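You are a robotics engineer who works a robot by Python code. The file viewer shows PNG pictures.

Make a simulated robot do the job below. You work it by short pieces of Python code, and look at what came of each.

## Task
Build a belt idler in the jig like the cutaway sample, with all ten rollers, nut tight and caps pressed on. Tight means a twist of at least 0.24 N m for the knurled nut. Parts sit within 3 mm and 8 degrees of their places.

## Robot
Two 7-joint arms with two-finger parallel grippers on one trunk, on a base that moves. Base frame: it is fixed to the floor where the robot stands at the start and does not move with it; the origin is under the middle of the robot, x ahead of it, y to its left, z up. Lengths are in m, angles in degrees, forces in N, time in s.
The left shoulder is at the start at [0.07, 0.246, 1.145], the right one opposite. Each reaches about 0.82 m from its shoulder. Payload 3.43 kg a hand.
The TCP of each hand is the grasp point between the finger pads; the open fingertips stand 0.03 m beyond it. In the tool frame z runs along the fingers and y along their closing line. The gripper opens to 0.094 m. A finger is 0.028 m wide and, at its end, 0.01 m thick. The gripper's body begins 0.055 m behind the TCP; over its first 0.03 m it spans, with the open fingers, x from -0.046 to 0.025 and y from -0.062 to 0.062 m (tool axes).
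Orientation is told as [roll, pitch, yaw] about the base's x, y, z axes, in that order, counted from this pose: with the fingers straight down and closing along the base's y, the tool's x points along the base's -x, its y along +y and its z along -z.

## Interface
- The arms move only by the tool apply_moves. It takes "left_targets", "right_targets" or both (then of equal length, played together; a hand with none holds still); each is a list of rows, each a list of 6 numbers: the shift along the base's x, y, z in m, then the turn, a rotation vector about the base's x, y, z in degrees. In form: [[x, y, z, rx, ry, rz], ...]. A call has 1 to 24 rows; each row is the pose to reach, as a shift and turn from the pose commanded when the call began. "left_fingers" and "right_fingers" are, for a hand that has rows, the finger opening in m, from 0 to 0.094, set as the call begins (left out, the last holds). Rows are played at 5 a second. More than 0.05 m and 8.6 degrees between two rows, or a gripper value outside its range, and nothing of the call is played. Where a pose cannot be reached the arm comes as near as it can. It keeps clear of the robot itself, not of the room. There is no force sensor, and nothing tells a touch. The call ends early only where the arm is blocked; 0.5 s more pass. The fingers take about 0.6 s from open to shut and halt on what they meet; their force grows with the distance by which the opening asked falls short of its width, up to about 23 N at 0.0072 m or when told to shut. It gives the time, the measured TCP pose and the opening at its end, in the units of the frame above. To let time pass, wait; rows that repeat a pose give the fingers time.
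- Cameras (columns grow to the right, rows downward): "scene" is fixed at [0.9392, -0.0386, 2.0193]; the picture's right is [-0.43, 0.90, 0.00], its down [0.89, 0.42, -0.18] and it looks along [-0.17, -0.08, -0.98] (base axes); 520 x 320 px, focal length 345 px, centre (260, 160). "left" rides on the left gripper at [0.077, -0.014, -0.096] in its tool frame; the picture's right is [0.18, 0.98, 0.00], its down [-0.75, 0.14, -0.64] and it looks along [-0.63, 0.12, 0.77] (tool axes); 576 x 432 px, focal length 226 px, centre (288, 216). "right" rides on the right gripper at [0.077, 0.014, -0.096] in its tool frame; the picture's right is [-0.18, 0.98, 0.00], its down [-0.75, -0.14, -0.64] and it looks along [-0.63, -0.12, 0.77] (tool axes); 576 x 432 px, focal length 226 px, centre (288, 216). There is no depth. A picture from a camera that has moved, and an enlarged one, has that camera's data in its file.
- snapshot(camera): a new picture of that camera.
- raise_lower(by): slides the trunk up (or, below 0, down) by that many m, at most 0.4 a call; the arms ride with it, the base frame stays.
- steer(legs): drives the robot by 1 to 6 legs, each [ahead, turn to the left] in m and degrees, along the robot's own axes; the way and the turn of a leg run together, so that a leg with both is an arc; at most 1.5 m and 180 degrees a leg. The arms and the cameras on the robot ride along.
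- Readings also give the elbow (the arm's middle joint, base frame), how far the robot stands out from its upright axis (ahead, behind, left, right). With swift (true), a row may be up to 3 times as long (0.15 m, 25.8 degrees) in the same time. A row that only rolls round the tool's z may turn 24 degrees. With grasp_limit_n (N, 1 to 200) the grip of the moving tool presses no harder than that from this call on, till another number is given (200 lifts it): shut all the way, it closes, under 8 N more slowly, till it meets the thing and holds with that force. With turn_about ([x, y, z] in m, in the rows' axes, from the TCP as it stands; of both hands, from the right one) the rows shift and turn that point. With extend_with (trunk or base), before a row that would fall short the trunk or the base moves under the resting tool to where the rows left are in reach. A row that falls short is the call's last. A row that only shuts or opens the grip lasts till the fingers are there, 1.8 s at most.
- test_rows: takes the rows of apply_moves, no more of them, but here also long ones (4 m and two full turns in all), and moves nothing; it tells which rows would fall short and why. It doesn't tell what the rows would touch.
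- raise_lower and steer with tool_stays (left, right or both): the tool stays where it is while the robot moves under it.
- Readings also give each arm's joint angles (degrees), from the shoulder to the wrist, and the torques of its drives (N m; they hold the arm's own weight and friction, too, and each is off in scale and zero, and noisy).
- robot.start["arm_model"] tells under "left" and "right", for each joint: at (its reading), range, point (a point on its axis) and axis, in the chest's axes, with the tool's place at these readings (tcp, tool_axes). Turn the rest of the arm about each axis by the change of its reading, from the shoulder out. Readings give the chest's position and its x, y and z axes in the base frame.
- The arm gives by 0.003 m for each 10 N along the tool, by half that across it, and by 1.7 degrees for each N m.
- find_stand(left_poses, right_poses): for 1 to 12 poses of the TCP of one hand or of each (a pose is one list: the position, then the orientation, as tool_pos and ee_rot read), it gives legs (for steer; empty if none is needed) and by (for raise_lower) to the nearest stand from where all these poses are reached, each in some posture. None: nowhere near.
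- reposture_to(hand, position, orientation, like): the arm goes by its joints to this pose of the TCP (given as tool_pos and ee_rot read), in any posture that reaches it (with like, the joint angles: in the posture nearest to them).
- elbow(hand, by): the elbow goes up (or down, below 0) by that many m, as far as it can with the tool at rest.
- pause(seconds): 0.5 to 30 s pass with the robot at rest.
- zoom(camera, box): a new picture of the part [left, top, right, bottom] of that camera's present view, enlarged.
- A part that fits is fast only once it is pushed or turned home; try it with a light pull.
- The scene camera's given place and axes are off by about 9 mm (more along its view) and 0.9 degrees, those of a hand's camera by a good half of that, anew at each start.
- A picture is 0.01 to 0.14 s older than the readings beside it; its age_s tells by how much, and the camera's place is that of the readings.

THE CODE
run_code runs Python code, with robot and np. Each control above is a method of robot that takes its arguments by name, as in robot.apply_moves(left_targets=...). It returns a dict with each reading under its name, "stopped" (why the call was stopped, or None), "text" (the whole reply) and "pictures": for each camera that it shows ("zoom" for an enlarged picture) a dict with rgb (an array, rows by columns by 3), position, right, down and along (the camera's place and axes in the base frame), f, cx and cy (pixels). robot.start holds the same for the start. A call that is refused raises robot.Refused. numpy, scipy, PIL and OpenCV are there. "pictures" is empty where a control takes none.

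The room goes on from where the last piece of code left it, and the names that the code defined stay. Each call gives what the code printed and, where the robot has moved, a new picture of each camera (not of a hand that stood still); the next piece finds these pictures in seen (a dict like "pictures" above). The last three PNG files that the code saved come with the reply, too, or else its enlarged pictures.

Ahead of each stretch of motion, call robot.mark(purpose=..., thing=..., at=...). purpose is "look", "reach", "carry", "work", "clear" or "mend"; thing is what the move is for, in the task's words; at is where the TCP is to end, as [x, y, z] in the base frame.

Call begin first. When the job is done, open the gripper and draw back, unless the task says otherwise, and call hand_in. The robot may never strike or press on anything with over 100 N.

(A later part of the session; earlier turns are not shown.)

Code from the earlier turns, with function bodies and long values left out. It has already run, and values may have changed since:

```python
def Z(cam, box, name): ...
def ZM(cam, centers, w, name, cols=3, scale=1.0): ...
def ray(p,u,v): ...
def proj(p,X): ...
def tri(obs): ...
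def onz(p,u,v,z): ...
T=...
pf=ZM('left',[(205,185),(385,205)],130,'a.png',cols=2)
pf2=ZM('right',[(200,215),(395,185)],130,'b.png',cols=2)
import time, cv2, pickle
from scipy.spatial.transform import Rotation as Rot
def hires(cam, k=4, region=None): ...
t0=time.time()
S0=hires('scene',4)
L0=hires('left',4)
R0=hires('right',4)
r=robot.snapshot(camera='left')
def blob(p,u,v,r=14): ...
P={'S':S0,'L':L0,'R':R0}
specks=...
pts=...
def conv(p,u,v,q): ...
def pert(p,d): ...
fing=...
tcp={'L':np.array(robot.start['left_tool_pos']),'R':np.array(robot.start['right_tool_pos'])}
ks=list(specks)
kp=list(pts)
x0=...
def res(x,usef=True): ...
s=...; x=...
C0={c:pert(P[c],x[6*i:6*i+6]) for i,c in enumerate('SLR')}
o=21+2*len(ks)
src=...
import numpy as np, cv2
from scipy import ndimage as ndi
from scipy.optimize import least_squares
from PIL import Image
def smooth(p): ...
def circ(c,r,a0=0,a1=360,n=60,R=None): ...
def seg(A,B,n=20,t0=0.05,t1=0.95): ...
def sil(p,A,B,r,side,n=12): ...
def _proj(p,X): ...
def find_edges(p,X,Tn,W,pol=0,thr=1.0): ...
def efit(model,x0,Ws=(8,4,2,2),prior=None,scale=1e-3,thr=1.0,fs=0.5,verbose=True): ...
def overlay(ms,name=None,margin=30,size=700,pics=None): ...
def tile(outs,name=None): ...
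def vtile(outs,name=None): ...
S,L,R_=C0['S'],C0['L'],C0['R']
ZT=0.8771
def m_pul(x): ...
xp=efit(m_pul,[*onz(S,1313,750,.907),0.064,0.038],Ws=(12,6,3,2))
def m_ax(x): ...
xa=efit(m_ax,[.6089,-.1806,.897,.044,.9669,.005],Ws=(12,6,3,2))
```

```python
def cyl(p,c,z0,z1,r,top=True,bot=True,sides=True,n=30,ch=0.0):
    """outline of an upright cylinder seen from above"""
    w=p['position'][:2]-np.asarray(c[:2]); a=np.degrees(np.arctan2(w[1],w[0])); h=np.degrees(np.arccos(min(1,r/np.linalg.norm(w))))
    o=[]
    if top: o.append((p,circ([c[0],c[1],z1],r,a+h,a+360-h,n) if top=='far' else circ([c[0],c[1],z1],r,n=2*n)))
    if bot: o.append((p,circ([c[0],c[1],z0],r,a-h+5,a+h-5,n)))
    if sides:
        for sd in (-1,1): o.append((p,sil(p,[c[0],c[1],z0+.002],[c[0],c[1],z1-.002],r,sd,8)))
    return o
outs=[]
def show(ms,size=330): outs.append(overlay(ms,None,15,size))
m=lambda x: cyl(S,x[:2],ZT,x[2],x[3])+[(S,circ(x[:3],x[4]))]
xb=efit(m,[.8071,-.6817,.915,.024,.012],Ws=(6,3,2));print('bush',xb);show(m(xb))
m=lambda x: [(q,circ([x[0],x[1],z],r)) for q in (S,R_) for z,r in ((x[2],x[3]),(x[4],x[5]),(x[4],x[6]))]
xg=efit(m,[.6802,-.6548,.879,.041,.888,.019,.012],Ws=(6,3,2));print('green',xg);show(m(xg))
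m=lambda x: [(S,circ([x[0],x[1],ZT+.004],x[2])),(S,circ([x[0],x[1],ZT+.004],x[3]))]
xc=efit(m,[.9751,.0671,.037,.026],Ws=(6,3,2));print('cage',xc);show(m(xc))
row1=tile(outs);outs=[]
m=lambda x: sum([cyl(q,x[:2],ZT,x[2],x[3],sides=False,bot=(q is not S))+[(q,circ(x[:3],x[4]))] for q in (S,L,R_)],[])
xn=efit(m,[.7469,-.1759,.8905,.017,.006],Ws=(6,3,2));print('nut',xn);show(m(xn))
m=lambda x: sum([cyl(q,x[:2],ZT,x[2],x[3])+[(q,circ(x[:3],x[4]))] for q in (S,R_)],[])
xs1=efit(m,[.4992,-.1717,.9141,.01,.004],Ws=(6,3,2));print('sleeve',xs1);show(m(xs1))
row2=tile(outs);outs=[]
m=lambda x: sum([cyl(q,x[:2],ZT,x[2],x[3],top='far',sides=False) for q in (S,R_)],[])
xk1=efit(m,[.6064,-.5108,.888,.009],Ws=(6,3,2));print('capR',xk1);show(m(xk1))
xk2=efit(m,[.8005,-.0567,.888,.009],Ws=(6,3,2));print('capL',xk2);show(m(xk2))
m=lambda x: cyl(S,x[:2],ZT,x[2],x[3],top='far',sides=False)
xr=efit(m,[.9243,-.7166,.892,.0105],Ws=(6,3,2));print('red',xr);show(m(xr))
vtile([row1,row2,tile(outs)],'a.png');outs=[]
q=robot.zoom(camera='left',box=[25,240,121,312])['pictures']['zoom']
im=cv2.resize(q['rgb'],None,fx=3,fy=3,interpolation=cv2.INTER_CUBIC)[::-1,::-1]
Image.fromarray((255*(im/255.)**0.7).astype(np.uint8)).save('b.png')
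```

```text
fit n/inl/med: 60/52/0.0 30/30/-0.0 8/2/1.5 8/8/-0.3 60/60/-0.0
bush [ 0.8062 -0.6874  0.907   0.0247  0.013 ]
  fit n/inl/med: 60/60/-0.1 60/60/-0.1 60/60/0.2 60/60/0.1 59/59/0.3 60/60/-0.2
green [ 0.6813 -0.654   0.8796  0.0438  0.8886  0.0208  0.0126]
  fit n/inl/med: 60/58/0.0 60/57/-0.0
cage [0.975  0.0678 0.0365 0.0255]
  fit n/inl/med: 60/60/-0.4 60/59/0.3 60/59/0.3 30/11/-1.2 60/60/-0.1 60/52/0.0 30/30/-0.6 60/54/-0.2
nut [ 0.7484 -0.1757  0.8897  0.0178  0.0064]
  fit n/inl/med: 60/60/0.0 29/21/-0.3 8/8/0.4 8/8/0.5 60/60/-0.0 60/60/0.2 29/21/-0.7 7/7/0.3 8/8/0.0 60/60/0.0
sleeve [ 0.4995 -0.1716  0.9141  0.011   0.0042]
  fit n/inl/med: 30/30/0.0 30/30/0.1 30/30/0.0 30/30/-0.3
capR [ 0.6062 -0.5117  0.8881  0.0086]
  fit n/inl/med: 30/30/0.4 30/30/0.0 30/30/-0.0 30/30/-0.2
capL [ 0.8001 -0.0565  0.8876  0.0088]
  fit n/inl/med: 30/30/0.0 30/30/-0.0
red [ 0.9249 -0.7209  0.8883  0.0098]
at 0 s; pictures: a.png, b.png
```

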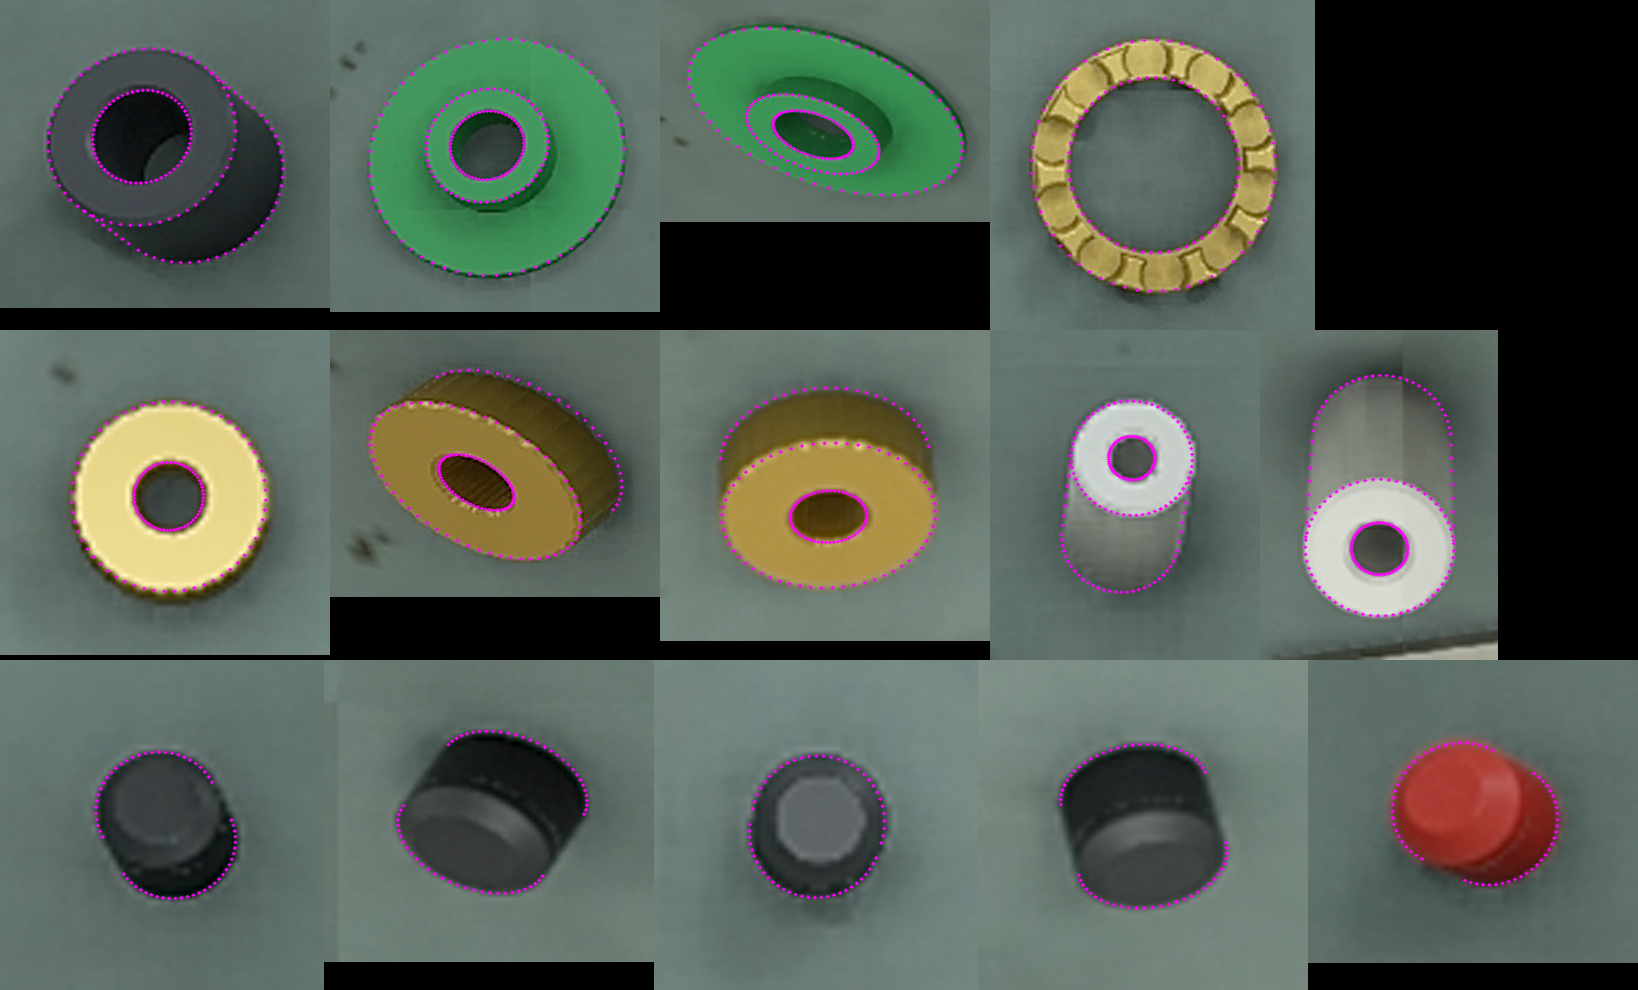

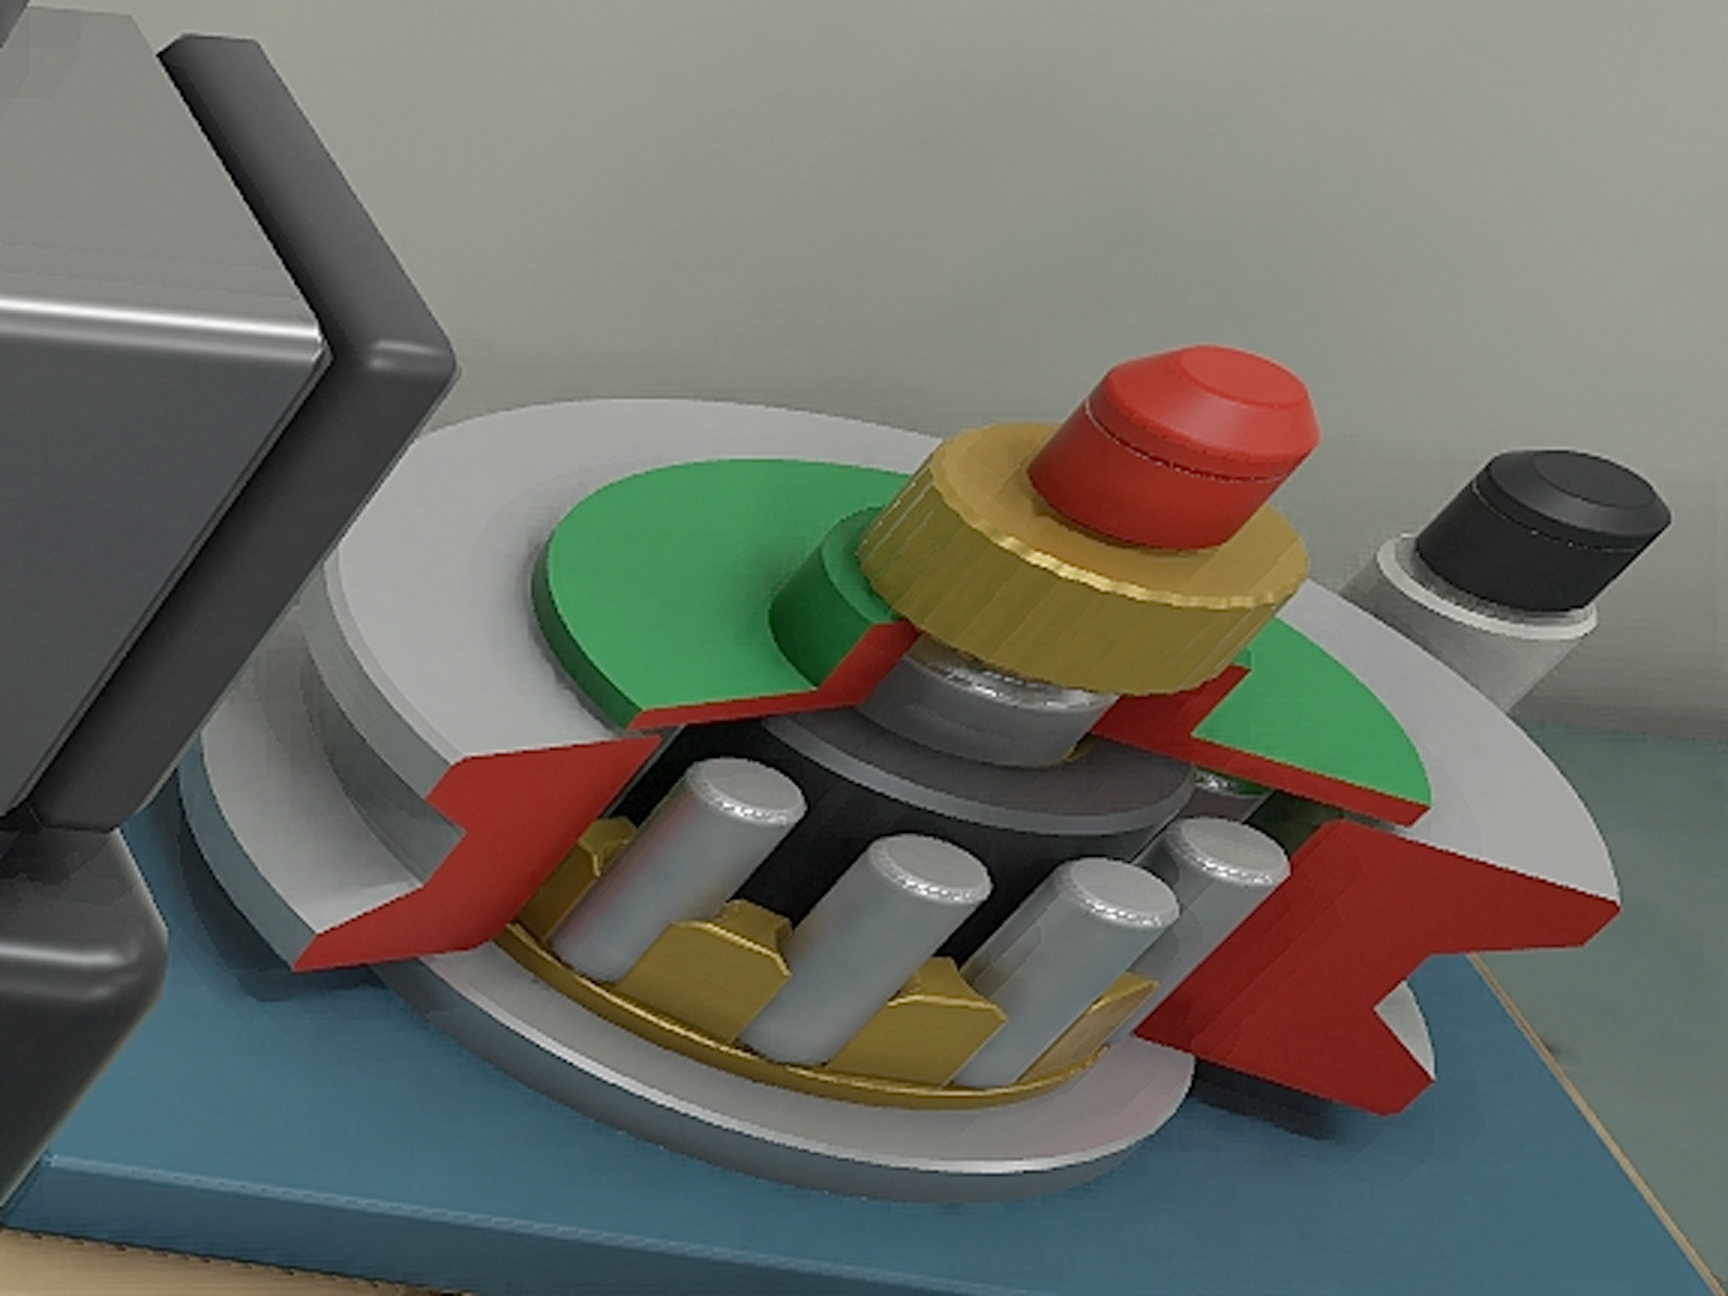

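```python
for z in (0.1,0.2,0.3):
    print(z,[np.round(onz(S,u,v,z)[:2],3).tolist() for u,v in [(1519,310),(1457,437),(1450,448),(1143,298),(1203,168),(1470,213),(1460,402),(1370,418)]], onz(R_,1175,12,z)[:2])
for z in (0.85,0.95,1.05): print('chest corner',z,onz(S,1665,95,z),onz(S,1450,0,z))
for lp,rp in [([[0.975,0.068,0.91,0,0,0],[0.608,-0.18,0.94,0,0,0]],None),(None,[[0.925,-0.721,0.91,0,0,0],[0.608,-0.18,0.99,0,0,0]])]:
    kw={}
    if lp: kw['left_poses']=lp
    if rp: kw['right_poses']=rp
    print(robot.find_stand(**kw)['text'])
print(robot.test_rows(left_targets=[[0.1,0,-0.2,0,0,0],[0.15,0,-0.28,0,0,0],[0.18,0,-0.28,0,0,0],[0.25,0,-0.28,0,-25,0]]))
# rollers
ru=[(1288,488),(1325,508),(1361,527),(1398,546),(1436,565),(1265,532),(1302,551),(1339,570),(1376,590),(1413,609)]
m=lambda x:[(q,circ(x[:3],x[3],n=30)) for q in (S,L)]
ROL=[]
for u,v in ru:
    X=onz(S,u,v,0.9065); x=efit(m,[*X,0.0048],Ws=(3,2,2),verbose=False); ROL.append(x); print(x)
```

```text
0.1 [[-0.147, 0.257], [0.075, 0.251], [0.095, 0.248], [0.084, -0.25], [-0.145, -0.258], [-0.258, 0.131], [0.024, 0.234], [0.105, 0.126]] [ 0.2537 -0.1023]
0.2 [[-0.09, 0.242], [0.12, 0.236], [0.139, 0.234], [0.129, -0.238], [-0.088, -0.246], [-0.195, 0.123], [0.072, 0.22], [0.149, 0.118]] [ 0.2595 -0.1049]
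0.3 [[-0.033, 0.227], [0.166, 0.222], [0.184, 0.219], [0.174, -0.227], [-0.031, -0.234], [-0.132, 0.114], [0.12, 0.206], [0.192, 0.11]] [ 0.2652 -0.1076]
chest corner 0.85 [0.0231 0.1853 0.85  ] [ 0.0226 -0.0323  0.85  ]
chest corner 0.95 [0.1023 0.1669 0.95  ] [ 0.1019 -0.032   0.95  ]
chest corner 1.05 [0.1816 0.1485 1.05  ] [ 0.1812 -0.0316  1.05  ]
legs: [[0.375, 0.0], [0.0, -15.0]]
by: 0.0
legs: [[0.0, -45.0], [0.5303, 0.0], [0.0, 45.0]]
by: 0.0
{'stopped': None, 'text': 'every row is in reach', 'every row is in reach': '', 'pictures': {}}
[0.5449 0.0244 0.9078 0.0048]
[0.5471 0.0582 0.9069 0.0045]
[0.5484 0.0923 0.9069 0.0045]
[0.5497 0.1264 0.9069 0.0045]
[0.5511 0.1604 0.9067 0.0045]
[0.5872 0.0231 0.9075 0.0052]
[0.5886 0.0571 0.9075 0.0051]
[0.59   0.0909 0.9073 0.0049]
[0.5916 0.1249 0.9069 0.0047]
[0.5929 0.1588 0.9072 0.0047]
at 0 s; pictures: scene
```

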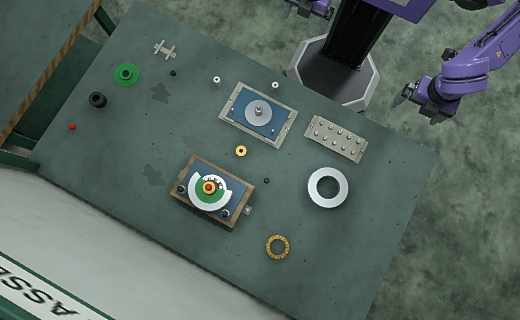

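```python
src=r'''
RZ0=np.diag([-1.,1,-1])
def RT(roll=0,pitch=0,yaw=0): return Rot.from_euler('xyz',[roll,pitch,yaw],degrees=True).as_matrix()@RZ0
def rpy(R): return Rot.from_matrix(R@RZ0).as_euler('xyz',degrees=True)
LOG=[]
def note(r,what=''):
    global last
    last=r; LOG.append((what,{k:v for k,v in r.items() if k not in('pictures','text')},{c:{a:b for a,b in p.items() if a!='rgb'} for c,p in r['pictures'].items()}))
    for k,v in r.items():
        if k not in('pictures','text'): ST[k]=v
    if r['stopped']: print('STOPPED:',r['stopped'])
def read(h): return np.array(ST[h+'_tool_pos']),RT(*ST[h+'_ee_rot'])
def status(hs=('left','right')):
    for h in hs:
        p,R=read(h); c=CMD[h]
        print(h,'pos',p,'rot',ST[h+'_ee_rot'],'gap',ST[h+'_finger_gap'],'| read-cmd mm',np.round((p-c[0])*1e3,1),'deg',np.round(Rot.from_matrix(R@c[1].T).as_rotvec(degrees=True),2))
        print('   q',ST[h+'_joint angles'],'tq',ST[h+'_joint torques'],'elbow',ST[h+'_elbow'])
    print('   clock',ST['clock'],'chest',ST['chest position'],'base',ST['robot x, y, heading'])
def path(start,wps,v=0.04,w=7.5,blend=0.03,acc=0.015,vend=None):
    """rows (absolute poses) through waypoints (pos,R), corners rounded, speed ramped up and down"""
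    W=[start]+[(np.asarray(p,float),R) for p,R in wps]; P=[];Q=[]
    for (p0,R0_),(p1,R1) in zip(W[:-1],W[1:]):
        rv=Rot.from_matrix(R1@R0_.T).as_rotvec(); d=max(np.linalg.norm(p1-p0),np.degrees(np.linalg.norm(rv))/w*v); n=max(2,int(d/0.0005))
        t=np.arange(n)/n; P.append(p0+(p1-p0)*t[:,None]); Q.append((Rot.from_rotvec(rv*t[:,None])*Rot.from_matrix(R0_)).as_quat())
    P=np.vstack(P+[W[-1][0][None]]);Q=np.vstack(Q+[Rot.from_matrix(W[-1][1]).as_quat()[None]])
    for i in range(1,len(Q)):
        if Q[i]@Q[i-1]<0: Q[i]*=-1
    A=np.c_[P,Q]; k=min(int(blend/0.0005),len(A)-1)
    if len(W)>2 and k>1:
        B=np.r_[2*A[0]-A[k:0:-1],A,2*A[-1]-A[-2:-k-2:-1]]; ker=np.r_[np.arange(1,k+2),np.arange(k,0,-1)].astype(float); ker/=ker.sum()
        A=np.stack([np.convolve(B[:,j],ker,'valid') for j in range(7)],1)
    Rs=Rot.from_quat(A[:,3:]); ds=np.maximum(np.linalg.norm(np.diff(A[:,:3],axis=0),axis=1),np.degrees((Rs[1:]*Rs[:-1].inv()).magnitude())/w*v)+1e-9
    s=np.r_[0,np.cumsum(ds)]; Ltot=s[-1]; vend=acc if vend is None else vend
    n=1
    while True:
        st=np.array([min(v,acc*(i+1),vend*(n-i)) for i in range(n)])
        if st.sum()>=Ltot-1e-7: break
        n+=1
    ss=np.cumsum(st)/st.sum()*Ltot
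    out=np.stack([np.interp(ss,s,A[:,j]) for j in range(7)],1)
    return [(o[:3],Rot.from_quat(o[3:]).as_matrix()) for o in out]
def rows_of(h,poses):
    p0,R0_=CMD[h]
    return [[*map(float,p-p0),*map(float,Rot.from_matrix(R@R0_.T).as_rotvec(degrees=True))] for p,R in poses]
def test(h,wps,**kw):
    ps=path(CMD[h],wps,**kw); n=len(ps)
    if n>24: ps=[ps[int(round(i))] for i in np.linspace(0,n-1,24)]
    t=robot.test_rows(**{h+'_targets':rows_of(h,ps)})['text']; print(h,n,'rows:',t); return t
def play(left=None,right=None,lf=None,rf=None,**kw):
    H={h:list(p) for h,p in (('left',left),('right',right)) if p is not None}; n=max(len(p) for p in H.values())
    for h in H: H[h]+= [H[h][-1]]*(n-len(H[h]))
    for i in range(0,n,24):
        a={h+'_targets':rows_of(h,H[h][i:i+24]) for h in H}
        if lf is not None: a['left_fingers']=float(lf)
        if rf is not None: a['right_fingers']=float(rf)
        r=robot.apply_moves(**a,**kw); note(r,'move')
        for h in H: CMD[h]=H[h][i:i+24][-1]
        if r['stopped']: print(r['text']); break
    return r
def go(h,wps,f=None,grasp_limit_n=None,**kw):
    ps=path(CMD[h],wps,**kw); e={} if grasp_limit_n is None else dict(grasp_limit_n=grasp_limit_n)
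    return play(**{h:ps,h[0]+'f':f},**e)
def grip(h,f,**kw): return play(**{h:[CMD[h]],h[0]+'f':f},**kw)
'''
open('lib2.py','w').write(src); exec(src)
ST={k:v for k,v in robot.start.items() if k not in('pictures','text')}
CMD={h:read(h) for h in('left','right')}
robot.mark(purpose='reach',thing='roller cage',at=[0.72,-0.32,1.19])
r=robot.steer(legs=[[0,-55],[0.305,0],[0,25]]); note(r,'steer'); print(r['text'])
CMD={h:read(h) for h in('left','right')}
for c,p in r['pictures'].items(): print(c,{a:b for a,b in p.items() if a!='rgb'})
```

```text
clock: 6.0
left_tool_pos: [0.7177, -0.319, 1.1933]
left_ee_rot: [0.1, 0.1, -30.0]
left_finger_gap: 0.0941
left_joint angles: [160.8, 17.7, 23.3, 86.4, 7.0, -99.1, 51.5]
left_joint torques: [11.18, -0.95, 3.75, -7.33, -0.14, 0.23, -0.05]
left_elbow: [0.4985, -0.0656, 1.3979]
right_tool_pos: [0.4458, -0.5776, 1.1861]
right_ee_rot: [0.2, 0.0, -30.0]
right_finger_gap: 0.0939
right_joint angles: [150.0, 40.5, 61.8, 108.5, 98.2, 112.6, -159.5]
right_joint torques: [10.69, -1.58, 5.5, -5.0, -0.02, 0.12, -0.09]
right_elbow: [0.1398, -0.7081, 1.3444]
trunk travel left (down, up): [-0.725, 0.115]
robot x, y, heading: [0.173, -0.2471, -30.1]
stands out: [0.565, 0.272, 0.393, 0.491]
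chest position: [0.1748, -0.2524, 1.1449]
chest axes: [[0.8664, -0.4993, -0.0003], [0.4993, 0.8664, 0.0008], [-0.0002, -0.0009, 1.0]]
at 6 s; pictures: scene, right, left
```

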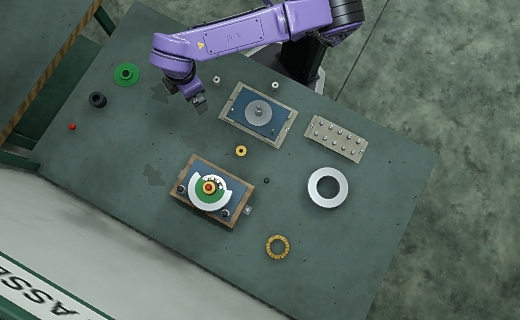

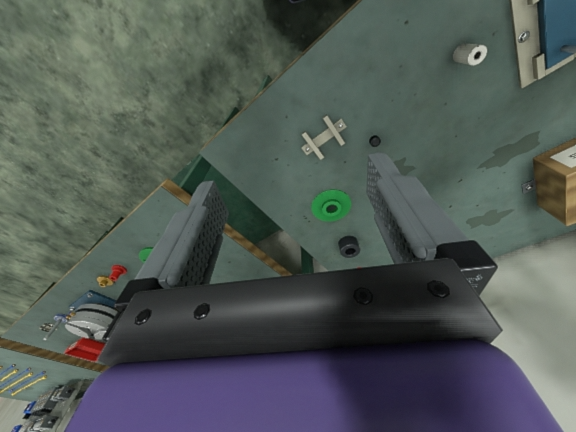

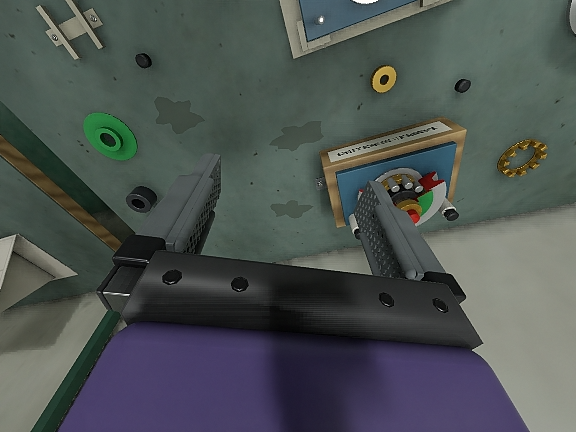

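```python
def camR(p):
    M=np.stack([p['right'],p['down'],p['along']],1); U,_,Vt=np.linalg.svd(M); return U@Vt
for h in('left','right'):
    for st,pp in ((robot.start,robot.start['pictures'][h]),(r,r['pictures'][h]),(r,seen[h])):
        R=RT(*st[h+'_ee_rot']); print(h,R.T@(pp['position']-st[h+'_tool_pos']), (R.T@camR(pp)).T.ravel(), pp['age_s'])
L1=hires('left',4,[0,0,576,324]); R1=hires('right',4,[0,0,576,324])
print({a:b for a,b in L1.items() if a!='rgb'},{a:b for a,b in seen['left'].items() if a!='rgb'})
Image.fromarray(L1['rgb']).save('L1.png');Image.fromarray(R1['rgb']).save('R1.png')
```

```text
Traceback (most recent call last):
  File "code13", line 5, in <module>
    for st,pp in ((robot.start,robot.start['pictures'][h]),(r,r['pictures'][h]),(r,seen[h])):
                                                              ~~~~~~~~~~~~~^^^
KeyError: 'left'
at 6 s; pictures: none, as the robot has not moved
```

View /workdir/runs/start0/L1.png

```text
The path /workdir/runs/start0/L1.png does not exist. Please provide a valid path.
```

```python
for h in('left','right'):
    for st,pp in ((robot.start,robot.start['pictures'][h]),(r,seen[h])):
        R=RT(*st[h+'_ee_rot']); print(h,R.T@(pp['position']-st[h+'_tool_pos']), (R.T@camR(pp)).T.ravel(), pp['age_s'])
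L1=hires('left',4,[0,0,576,324]); R1=hires('right',4,[0,0,576,324])
print({a:b for a,b in L1.items() if a!='rgb'},{a:b for a,b in seen['left'].items() if a!='rgb'})
Image.fromarray(L1['rgb']).save('L1.png');Image.fromarray(R1['rgb']).save('R1.png')
```

```text
left [ 0.0752 -0.0134 -0.0959] [ 0.185   0.9827  0.0011 -0.754   0.1427 -0.6411 -0.6302  0.1178  0.7674] 0.134
left [ 0.0766 -0.0128 -0.0962] [ 0.1851  0.9827  0.0028 -0.7512  0.1433 -0.6444 -0.6336  0.1172  0.7647] 0.135
right [ 0.0752  0.016  -0.095 ] [-0.1851  0.9827 -0.0005 -0.7541 -0.1424 -0.6411 -0.6301 -0.1183  0.7675] 0.117
right [ 0.075   0.0171 -0.0949] [-0.1847  0.9828  0.0037 -0.7538 -0.1392 -0.6422 -0.6306 -0.1215  0.7665] 0.117
{'position': array([ 0.645 , -0.292 ,  1.2896]), 'right': array([ 0.3311,  0.9436, -0.0008]), 'down': array([ 0.7226, -0.253 ,  0.6433]), 'along': array([ 0.6069, -0.2135, -0.7656]), 'f': 904.8, 'cx': 1152.0, 'cy': 864.0, 'age_s': 0.135, 'cam': 'left'} {'position': array([ 0.645 , -0.292 ,  1.2896]), 'right': array([ 0.3311,  0.9436, -0.0008]), 'down': array([ 0.7226, -0.253 ,  0.6433]), 'along': array([ 0.6069, -0.2135, -0.7656]), 'f': 226.2, 'cx': 288.0, 'cy': 216.0, 'age_s': 0.135}
at 6 s; pictures: none, as the robot has not moved
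```

View /workdir/runs/start0/L1.png

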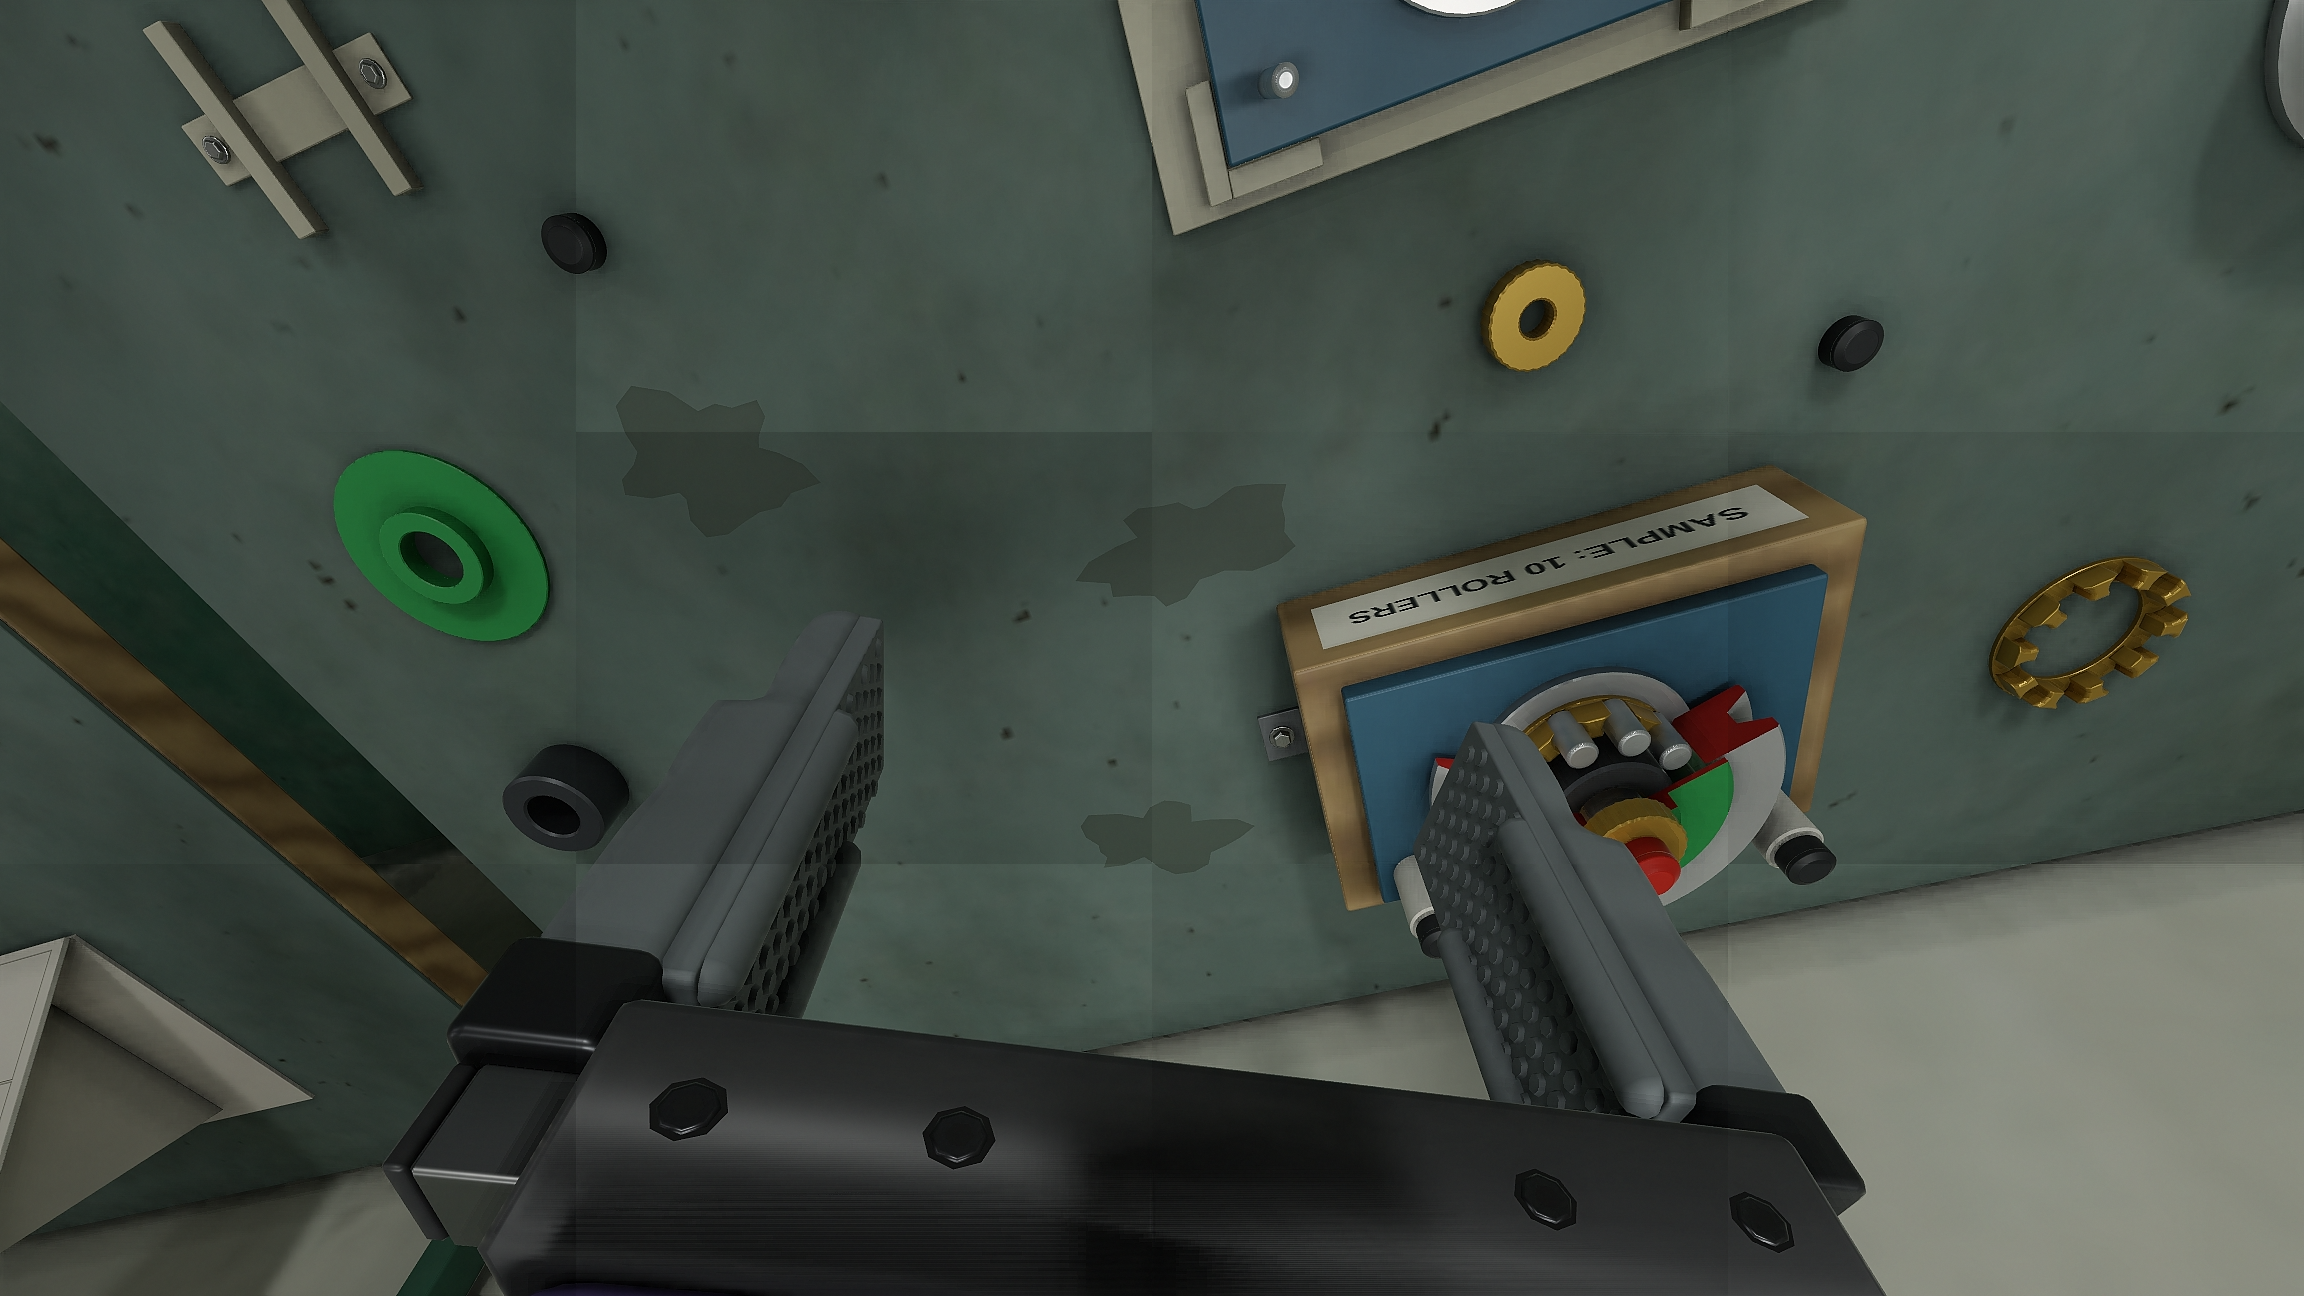

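```python
src=r'''
def deseam(p,base):
    """even out the exposure of stitched tiles against the whole picture"""
    H,W=base['rgb'].shape[:2]; k=p['f']/base['f']; M=p['rgb'].astype(np.float32); out=M.copy()
    l=base['cx']-p['cx']/k; t=base['cy']-p['cy']/k
    for j in range(M.shape[0]//H):
        for i in range(M.shape[1]//W):
            T_=M[j*H:(j+1)*H,i*W:(i+1)*W]; x0=int(round(l+i*W/k)); y0=int(round(t+j*H/k)); x1=int(round(l+(i+1)*W/k)); y1=int(round(t+(j+1)*H/k))
            B=base['rgb'][y0:y1,x0:x1].astype(np.float32); s=cv2.resize(T_,B.shape[1::-1],interpolation=cv2.INTER_AREA)
            ok=(B.max(2)<235)&(B.min(2)>15)
            if ok.sum()>50: out[j*H:(j+1)*H,i*W:(i+1)*W]=T_*np.median(B[ok]/np.maximum(s[ok],1),0)
    p['rgb']=np.clip(out+0.5,0,255).astype(np.uint8); return p
def shot(cam,k=4,region=None):
    base=robot.snapshot(camera=cam)['pictures'][cam]
    if region is None and cam!='scene': region=[0,0,576,324]
    return deseam(hires(cam,k,region),base)
GX0,GY0,GS,GW,GH=0.40,-0.82,0.0005,1520,2520
def ortho(q,z):
    xs=GX0+GS*np.arange(GW); ys=GY0+GS*np.arange(GH)
    X=np.stack([*np.meshgrid(xs,ys),np.full((GH,GW),z)],-1); D=X-q['position']; dep=D@q['along']
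    uv=_proj(q,X)-0.5; uv[dep<0.02]=-100
    res_=dep/q['f']*np.sqrt(np.linalg.norm(D,axis=2)/np.abs(D[...,2]))
    im=cv2.remap(cv2.GaussianBlur(q['rgb'].astype(np.float32),(0,0),0.8),uv[...,0].astype(np.float32),uv[...,1].astype(np.float32),cv2.INTER_LINEAR,borderValue=0)
    g=np.log(im.mean(2)+3); hp=cv2.GaussianBlur(g,(0,0),1.5)-cv2.GaussianBlur(g,(0,0),7)
    b=cv2.GaussianBlur(im,(0,0),4)+1; rg=b[...,0]/b[...,1]; bg=b[...,2]/b[...,1]
    ok=(rg>.66)&(rg<.92)&(bg>.86)&(bg<1.04)&(im.mean(2)>22)&(res_<0.0013)
    return hp,ok
def patchfind(T_,hp,i,j,r,s):
    if i-r-s<0 or j-r-s<0 or i+r+s+1>hp.shape[0] or j+r+s+1>hp.shape[1]: return None
    c=cv2.matchTemplate(hp[i-r-s:i+r+s+1,j-r-s:j+r+s+1],T_,cv2.TM_CCOEFF_NORMED); a,b=np.unravel_index(c.argmax(),c.shape)
    if a in(0,2*s) or b in(0,2*s): return None
    da=0.5*(c[a-1,b]-c[a+1,b])/(c[a-1,b]-2*c[a,b]+c[a+1,b]); db=0.5*(c[a,b-1]-c[a,b+1])/(c[a,b-1]-2*c[a,b]+c[a,b+1])
    return i+a-s+da,j+b-s+db,c[a,b]
MOUNT={'left':np.zeros(6),'right':np.zeros(6),'scene':np.zeros(6)}
def cal(p,d=None,e=None,cam=None):
    """picture with its camera pose corrected (mount error d in camera axes, pose error e in base axes)"""
    cam=cam or p['cam']; d=MOUNT[cam] if d is None else d; q=dict(p); M=camR(p)
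    pos=p['position']+M@d[:3]; M=M@Rot.from_rotvec(d[3:]).as_matrix()
    if e is not None: pos=pos+e[:3]; M=Rot.from_rotvec(e[3:]).as_matrix()@M
    q['position']=pos; q['right'],q['down'],q['along']=M.T; q['cam']=cam
    return q
def match(q,s=10,cmin=0.8):
    hp,ok=ortho(q,ZT); obs={}
    for k,(i,j,T_) in enumerate(FEAT):
        if ok[i-14:i+15,j-14:j+15].mean()<0.9: continue
        m=patchfind(T_,hp,i,j,12,s)
        if m is None or m[2]<cmin: continue
        a=hp[int(m[0])-12:int(m[0])+13,int(m[1])-12:int(m[1])+13].std()/T_.std()
        if 0.5<a<2.2: obs[k]=_proj(q,[GX0+GS*m[1],GY0+GS*m[0],ZT])
    return obs
'''
open('lib3.py','w').write(src); exec(src)
for c,p,q in(('scene',S0,S),('left',L0,L),('right',R0,R_)):
    deseam(p,robot.start['pictures'][c]); M=camR(p)
    MOUNT[c]=np.r_[M.T@(q['position']-p['position']),Rot.from_matrix(M.T@camR(q)).as_rotvec()]
deseam(L1,seen['left']);deseam(R1,seen['right'])
hpS,okS=ortho(cal(S0),ZT)
mn=(hpS==ndi.minimum_filter(hpS,21))&(hpS<-0.018)&(ndi.uniform_filter(okS.astype(float),41)>0.97)
FEAT=[]
for i,j in zip(*np.nonzero(mn)):
    x_,y_=GX0+GS*j,GY0+GS*i
    if not(0.462+0.038*(y_-0.4248)+0.012<x_<1.09 and -0.76<y_<0.39): continue
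    if .82<x_<1.01 and -.35<y_<-.04: continue
    T_=hpS[i-12:i+13,j-12:j+13].copy(); ring=np.r_[T_[0],T_[-1],T_[:,0],T_[:,-1]]
    if ring.min()<0.6*hpS[i,j] or abs(hpS[i-18:i+19,j-18:j+19]).max()>1.3*abs(hpS[i,j]): continue
    FEAT.append((i,j,T_))
print(len(FEAT))
VIEWS=[dict(p=S0,obs={k:proj(cal(S0),[GX0+GS*j,GY0+GS*i,ZT]) for k,(i,j,_) in enumerate(FEAT)})]
for p in (L0,R0,L1,R1):
    VIEWS.append(dict(p=p,obs=match(cal(p),s=16))); print(len(VIEWS[-1]['obs']))
im=np.clip(128+hpS*1000,0,255).astype(np.uint8); im=np.dstack([im]*3)
for k,(i,j,_) in enumerate(FEAT): cv2.circle(im,(j,i),16,(255,0,0) if sum(k in v['obs'] for v in VIEWS)<2 else (0,255,0),3)
Image.fromarray(im.transpose(1,0,2)).resize((1260,760)).save('a.png')
```

```text
180
49
68
77
50
at 6 s; pictures: a.png
```

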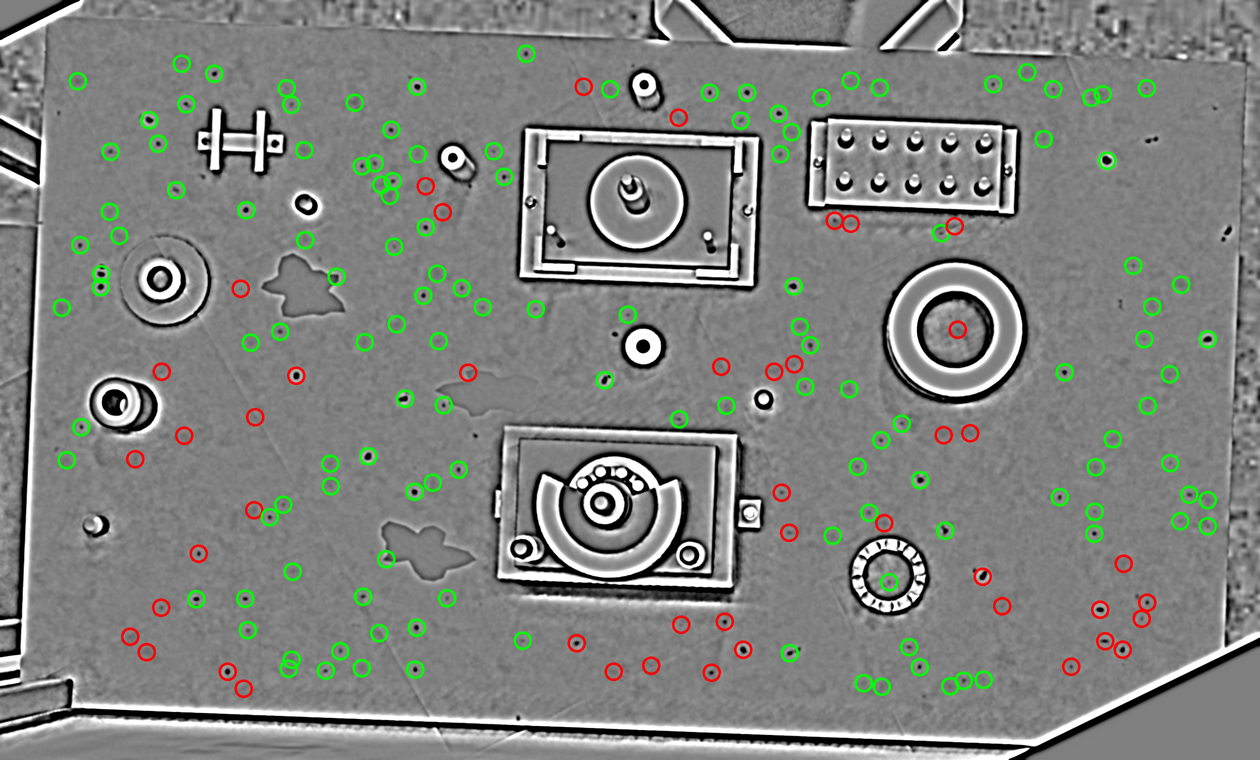

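```python
src=r'''
NOM={}
for h,sg in(('left',1),('right',-1)):
    M=np.array([[0.185*sg,0.9827,0],[-0.7541,0.142*sg,-0.6412],[-0.6301,0.1186*sg,0.7674]]).T; U,_,Vt=np.linalg.svd(M)
    NOM[h]=(np.array([0.077,-0.014*sg,-0.096]),U@Vt)
def tool_of(p,cam=None):
    """TCP pose that belongs to an uncorrected hand picture"""
    t,M=NOM[cam or p['cam']]; R=camR(p)@M.T
    return p['position']-R@t,R
def backp(q,uv,z):
    d=q['along']+q['right']*((uv[:,:1]-q['cx'])/q['f'])+q['down']*((uv[:,1:]-q['cy'])/q['f'])
    t=(z-q['position'][2])/d[:,2:]; return (q['position']+d*t)[:,:2]
def ba(sp=0.0007,sr=0.06,usef=True,verbose=True):
    global ZT,FXY,FW
    V=VIEWS; nf=len(FEAT); ids=[np.array(list(v['obs']),int) for v in V]; uvs=[np.array(list(v['obs'].values())) for v in V]
    cnt=np.bincount(np.concatenate(ids),minlength=nf); cs=['scene','left','right']
    sig=np.array([0.00012+0.00012*min(1,0.03/abs(f[2]).max()) for f in FEAT]); w=[1/sig[i]**2 for i in ids]
    x=np.r_[np.concatenate([MOUNT[c] for c in cs]),ZT,FG,np.concatenate([v.get('e',np.zeros(6)) for v in V[1:]])]
    def pts(x):
        return [backp(cal(v['p'],x[6*cs.index(v['p']['cam']):][:6],None if k==0 else x[15+6*k:21+6*k]),uvs[k],x[18]) for k,v in enumerate(V)]
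    def mean(Pp,w):
        s=np.zeros((nf,2));n=np.zeros(nf)
        for i,p,ww in zip(ids,Pp,w): np.add.at(s,i,p*ww[:,None]);np.add.at(n,i,ww)
        return s/(n[:,None]+1e-12),n
    def res(x,w):
        Pp=pts(x); m,_=mean(Pp,w)
        r=[((p-m[i])*np.sqrt(ww)[:,None]).ravel() for i,p,ww in zip(ids,Pp,w)]
        r+=[x[0:3]/.009,x[3:6]/np.radians(.6),x[6:9]/.003,x[9:12]/np.radians(.35),x[12:15]/.003,x[15:18]/np.radians(.35),[(x[19]-.0137)/.0005,(x[20]-.03)/.0005]]
        e=x[21:].reshape(-1,6); r+=[(e[:,:3]/sp).ravel(),(e[:,3:]/np.radians(sr)).ravel()]
        if usef:
            for c,k,p in(('left','L',L0),('right','R',R0)):
                t,R=tool_of(p); q=cal(p,x[6*cs.index(c):][:6]); a,h=x[19:21]
                r.append(((_proj(q,t+np.array([(a,-.047,h),(a,.047,h),(-a,.047,h),(-a,-.047,h)])@R.T)-np.array(fing[k]))/3).ravel())
        return np.concatenate(r)
    w0=w
    for it in range(4):
        s=least_squares(res,x,x_scale=1e-3,args=(w,),max_nfev=8); x=s.x
        Pp=pts(x); m,n=mean(Pp,w); d=[np.linalg.norm(p-m[i],axis=1) for i,p in zip(ids,Pp)]
        w=[ww/(1+(dd*np.sqrt(ww)/1.5)**2)**2 for ww,dd in zip(w0,d)]
    for k,c in enumerate(cs): MOUNT[c]=x[6*k:6*k+6].copy()
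    ZT=x[18]; FG[:]=x[19:21]; FXY=m; FW=n
    for k,v in enumerate(V[1:]): v['e']=x[21+6*k:27+6*k].copy()
    if verbose:
        sd=np.sqrt(np.diag(np.linalg.inv(s.jac.T@s.jac))); u=np.array([1e3]*3+[57.3]*3)
        for k,c in enumerate(cs): print(c,np.round(MOUNT[c]*u,2),'+-',np.round(sd[6*k:6*k+6]*u,2))
        print('ZT',round(ZT,4),'+-',round(sd[18]*1e3,2),FG,'finger res',np.round(s.fun[-16:]*3,1) if usef else '')
        for k,v in list(enumerate(V))[-8:]: print(k,v['p']['cam'],len(ids[k]),'med mm %.2f'%(1e3*np.median(d[k][cnt[ids[k]]>1])),np.round(v.get('e',np.zeros(6))*u,2))
def vcal(k): return cal(VIEWS[k]['p'],None,VIEWS[k].get('e'))
'''
open('lib4.py','w').write(src); exec(src)
FG=np.array([0.0137,0.03])
ba(usef=False); ba()
for p in (L0,R0,L1,R1): t,R=tool_of(p); print(t,rpy(R))
```

```text
scene [ 5.69 15.65  5.65  0.05  0.81 -0.61] +- [2.75 2.78 3.05 0.02 0.03 0.12]
left [-1.89  0.96 -2.34  0.18  0.03  0.1 ] +- [2.09 2.13 2.17 0.04 0.09 0.1 ]
right [-0.53 -1.29  0.86  0.04 -0.13 -0.08] +- [1.65 1.85 1.98 0.04 0.09 0.1 ]
ZT 0.8768 +- 2.38 [0.0137 0.03  ] finger res 
0 scene 180 med mm 0.08 [0. 0. 0. 0. 0. 0.]
1 left 49 med mm 0.07 [-0.24  0.03  0.23  0.01 -0.07 -0.03]
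2 right 68 med mm 0.06 [ 0.3  -0.11 -0.64 -0.04 -0.01 -0.02]
3 left 77 med mm 0.08 [ 0.12 -0.23 -0.1   0.02  0.07  0.03]
4 right 50 med mm 0.07 [-0.24  0.24  0.56  0.03 -0.    0.02]
scene [ 4.86 13.69  8.89  0.05  0.81 -0.6 ] +- [0.87 0.84 1.23 0.02 0.03 0.06]
left [-3.91 -0.65 -2.26  0.19  0.02  0.11] +- [0.27 0.41 0.7  0.04 0.06 0.06]
right [-1.5  -2.04  1.91  0.04 -0.14 -0.08] +- [0.27 0.4  0.68 0.04 0.06 0.06]
ZT 0.8765 +- 0.95 [0.0135 0.0299] finger res [-1.7  0.5  0.9 -0.9  0.4  0.9 -1.  -1.5  1.8  0.4 -0.9 -0.6 -1.5 -1.   2.2  2.3]
0 scene 180 med mm 0.07 [0. 0. 0. 0. 0. 0.]
1 left 49 med mm 0.07 [-0.12  0.01  0.13  0.02 -0.07 -0.03]
2 right 68 med mm 0.06 [-0.12 -0.6  -0.52 -0.04 -0.01 -0.03]
3 left 77 med mm 0.08 [ 0.62  0.1  -0.2   0.03  0.06  0.03]
4 right 50 med mm 0.06 [-0.43  0.43  0.67  0.04 -0.    0.02]
[0.5071 0.2133 1.1929] [-0.0618 -0.0077  0.0008]
[ 0.4002 -0.1442  1.1866] [ 0.0288  0.0013 -0.006 ]
[ 0.7189 -0.3185  1.1938] [ -0.0125  -0.1646 -29.9954]
[ 0.4489 -0.5763  1.1852] [ -0.0262  -0.0363 -29.9837]
at 6 s; pictures: none, as the robot has not moved
```

```python
def toolcam(p,cam=None):
    """the picture with its camera placed in the tool frame"""
    cam=cam or p['cam']; t,M=NOM[cam]; q=dict(p); d=MOUNT[cam]
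    q['position']=t+M@d[:3]; q['right'],q['down'],q['along']=(M@Rot.from_rotvec(d[3:]).as_matrix()).T; return q
def tool_true(q,cam=None):
    c=toolcam(q,cam); R=camR(q)@camR(c).T; return q['position']-R@c['position'],R
tc=toolcam(L1)
def onx(p,u,v,x):
    o,d=ray(p,u,v); return o+d*(x-o[0])/d[0]
print('finger profile (x=.0135):')
for u,v in [(882,622),(858,616),(835,613),(808,625),(765,697),(715,703),(665,780),(548,930),(697,970),(840,712)]: print((u,v),np.round(onx(tc,u,v,0.0135)*1e3,1))
S=cal(S0);L=vcal(1);R_=vcal(2);Lb=vcal(3);Rb=vcal(4)
m=lambda x: sum([cyl(q,x[:2],ZT,x[2],x[3],sides=False)+[(q,circ(x[:3],x[4]))] for q in (S,Lb,Rb)],[])
xb=efit(m,xb,Ws=(6,3,2));print('bush',xb);row1=overlay(m(xb),None,15,400)
m=lambda x: [(S,circ([x[0],x[1],ZT+.002],x[2])),(S,circ([x[0],x[1],ZT+.002],x[3])),(Lb,circ([x[0],x[1],ZT],x[2],150,290))]
xc=efit(m,xc,Ws=(4,3,2));print('cage',xc);row2=overlay(m(xc),None,25,600)
vtile([row1,row2],'a.png')
def polar(q,c,z,r0,r1,n=720):
    a=np.radians(np.arange(n)*360/n); rr=np.linspace(r0,r1,40)[:,None]
    X=np.stack([c[0]+rr*np.cos(a),c[1]+rr*np.sin(a),0*rr*a+z],-1); uv=(proj(q,X)-0.5).astype(np.float32)
    return cv2.remap(q['rgb'],uv[...,0],uv[...,1],cv2.INTER_CUBIC)
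im=polar(S,xc,ZT+.010,0.024,0.038); pr=im[14:26].mean((0,2)); fo=pr.reshape(10,72).mean(0)
print(np.round(fo[::2]))
Image.fromarray(im).resize((1440,160)).save('b.png')
```

```text
finger profile (x=.0135):
(882, 622) [ 13.5 -46.8  29.5]
(858, 616) [ 13.5 -50.5  30.1]
(835, 613) [ 13.5 -53.8  29.8]
(808, 625) [ 13.5 -56.2  24.7]
(765, 697) [ 13.5 -55.6   4.1]
(715, 703) [ 13.5 -60.6   1. ]
(665, 780) [ 13.5 -60.  -15.5]
(548, 930) [ 13.5 -60.6 -39.2]
(697, 970) [ 13.5 -47.  -41.7]
(840, 712) [ 13.5 -46.2   3.3]
  fit n/inl/med: 60/53/0.2 30/30/-0.5 60/58/0.3 60/58/0.3 30/10/-1.3 60/60/0.1 60/58/0.2 30/8/-1.4 60/59/-0.3
bush [ 0.807  -0.6862  0.9081  0.0246  0.0127]
  fit n/inl/med: 60/59/0.1 60/58/-0.0 60/60/-0.1
cage [0.9773 0.0675 0.0364 0.0255]
[113. 111. 110. 111. 107.  85.  60.  68. 105. 140. 143. 134. 134. 134. 138. 141. 118.  77.  53.  65.  98. 113. 110. 109. 111. 113. 116. 119. 122.
 126. 128. 127. 124. 121. 118. 115.]
at 6 s; pictures: a.png, b.png
```

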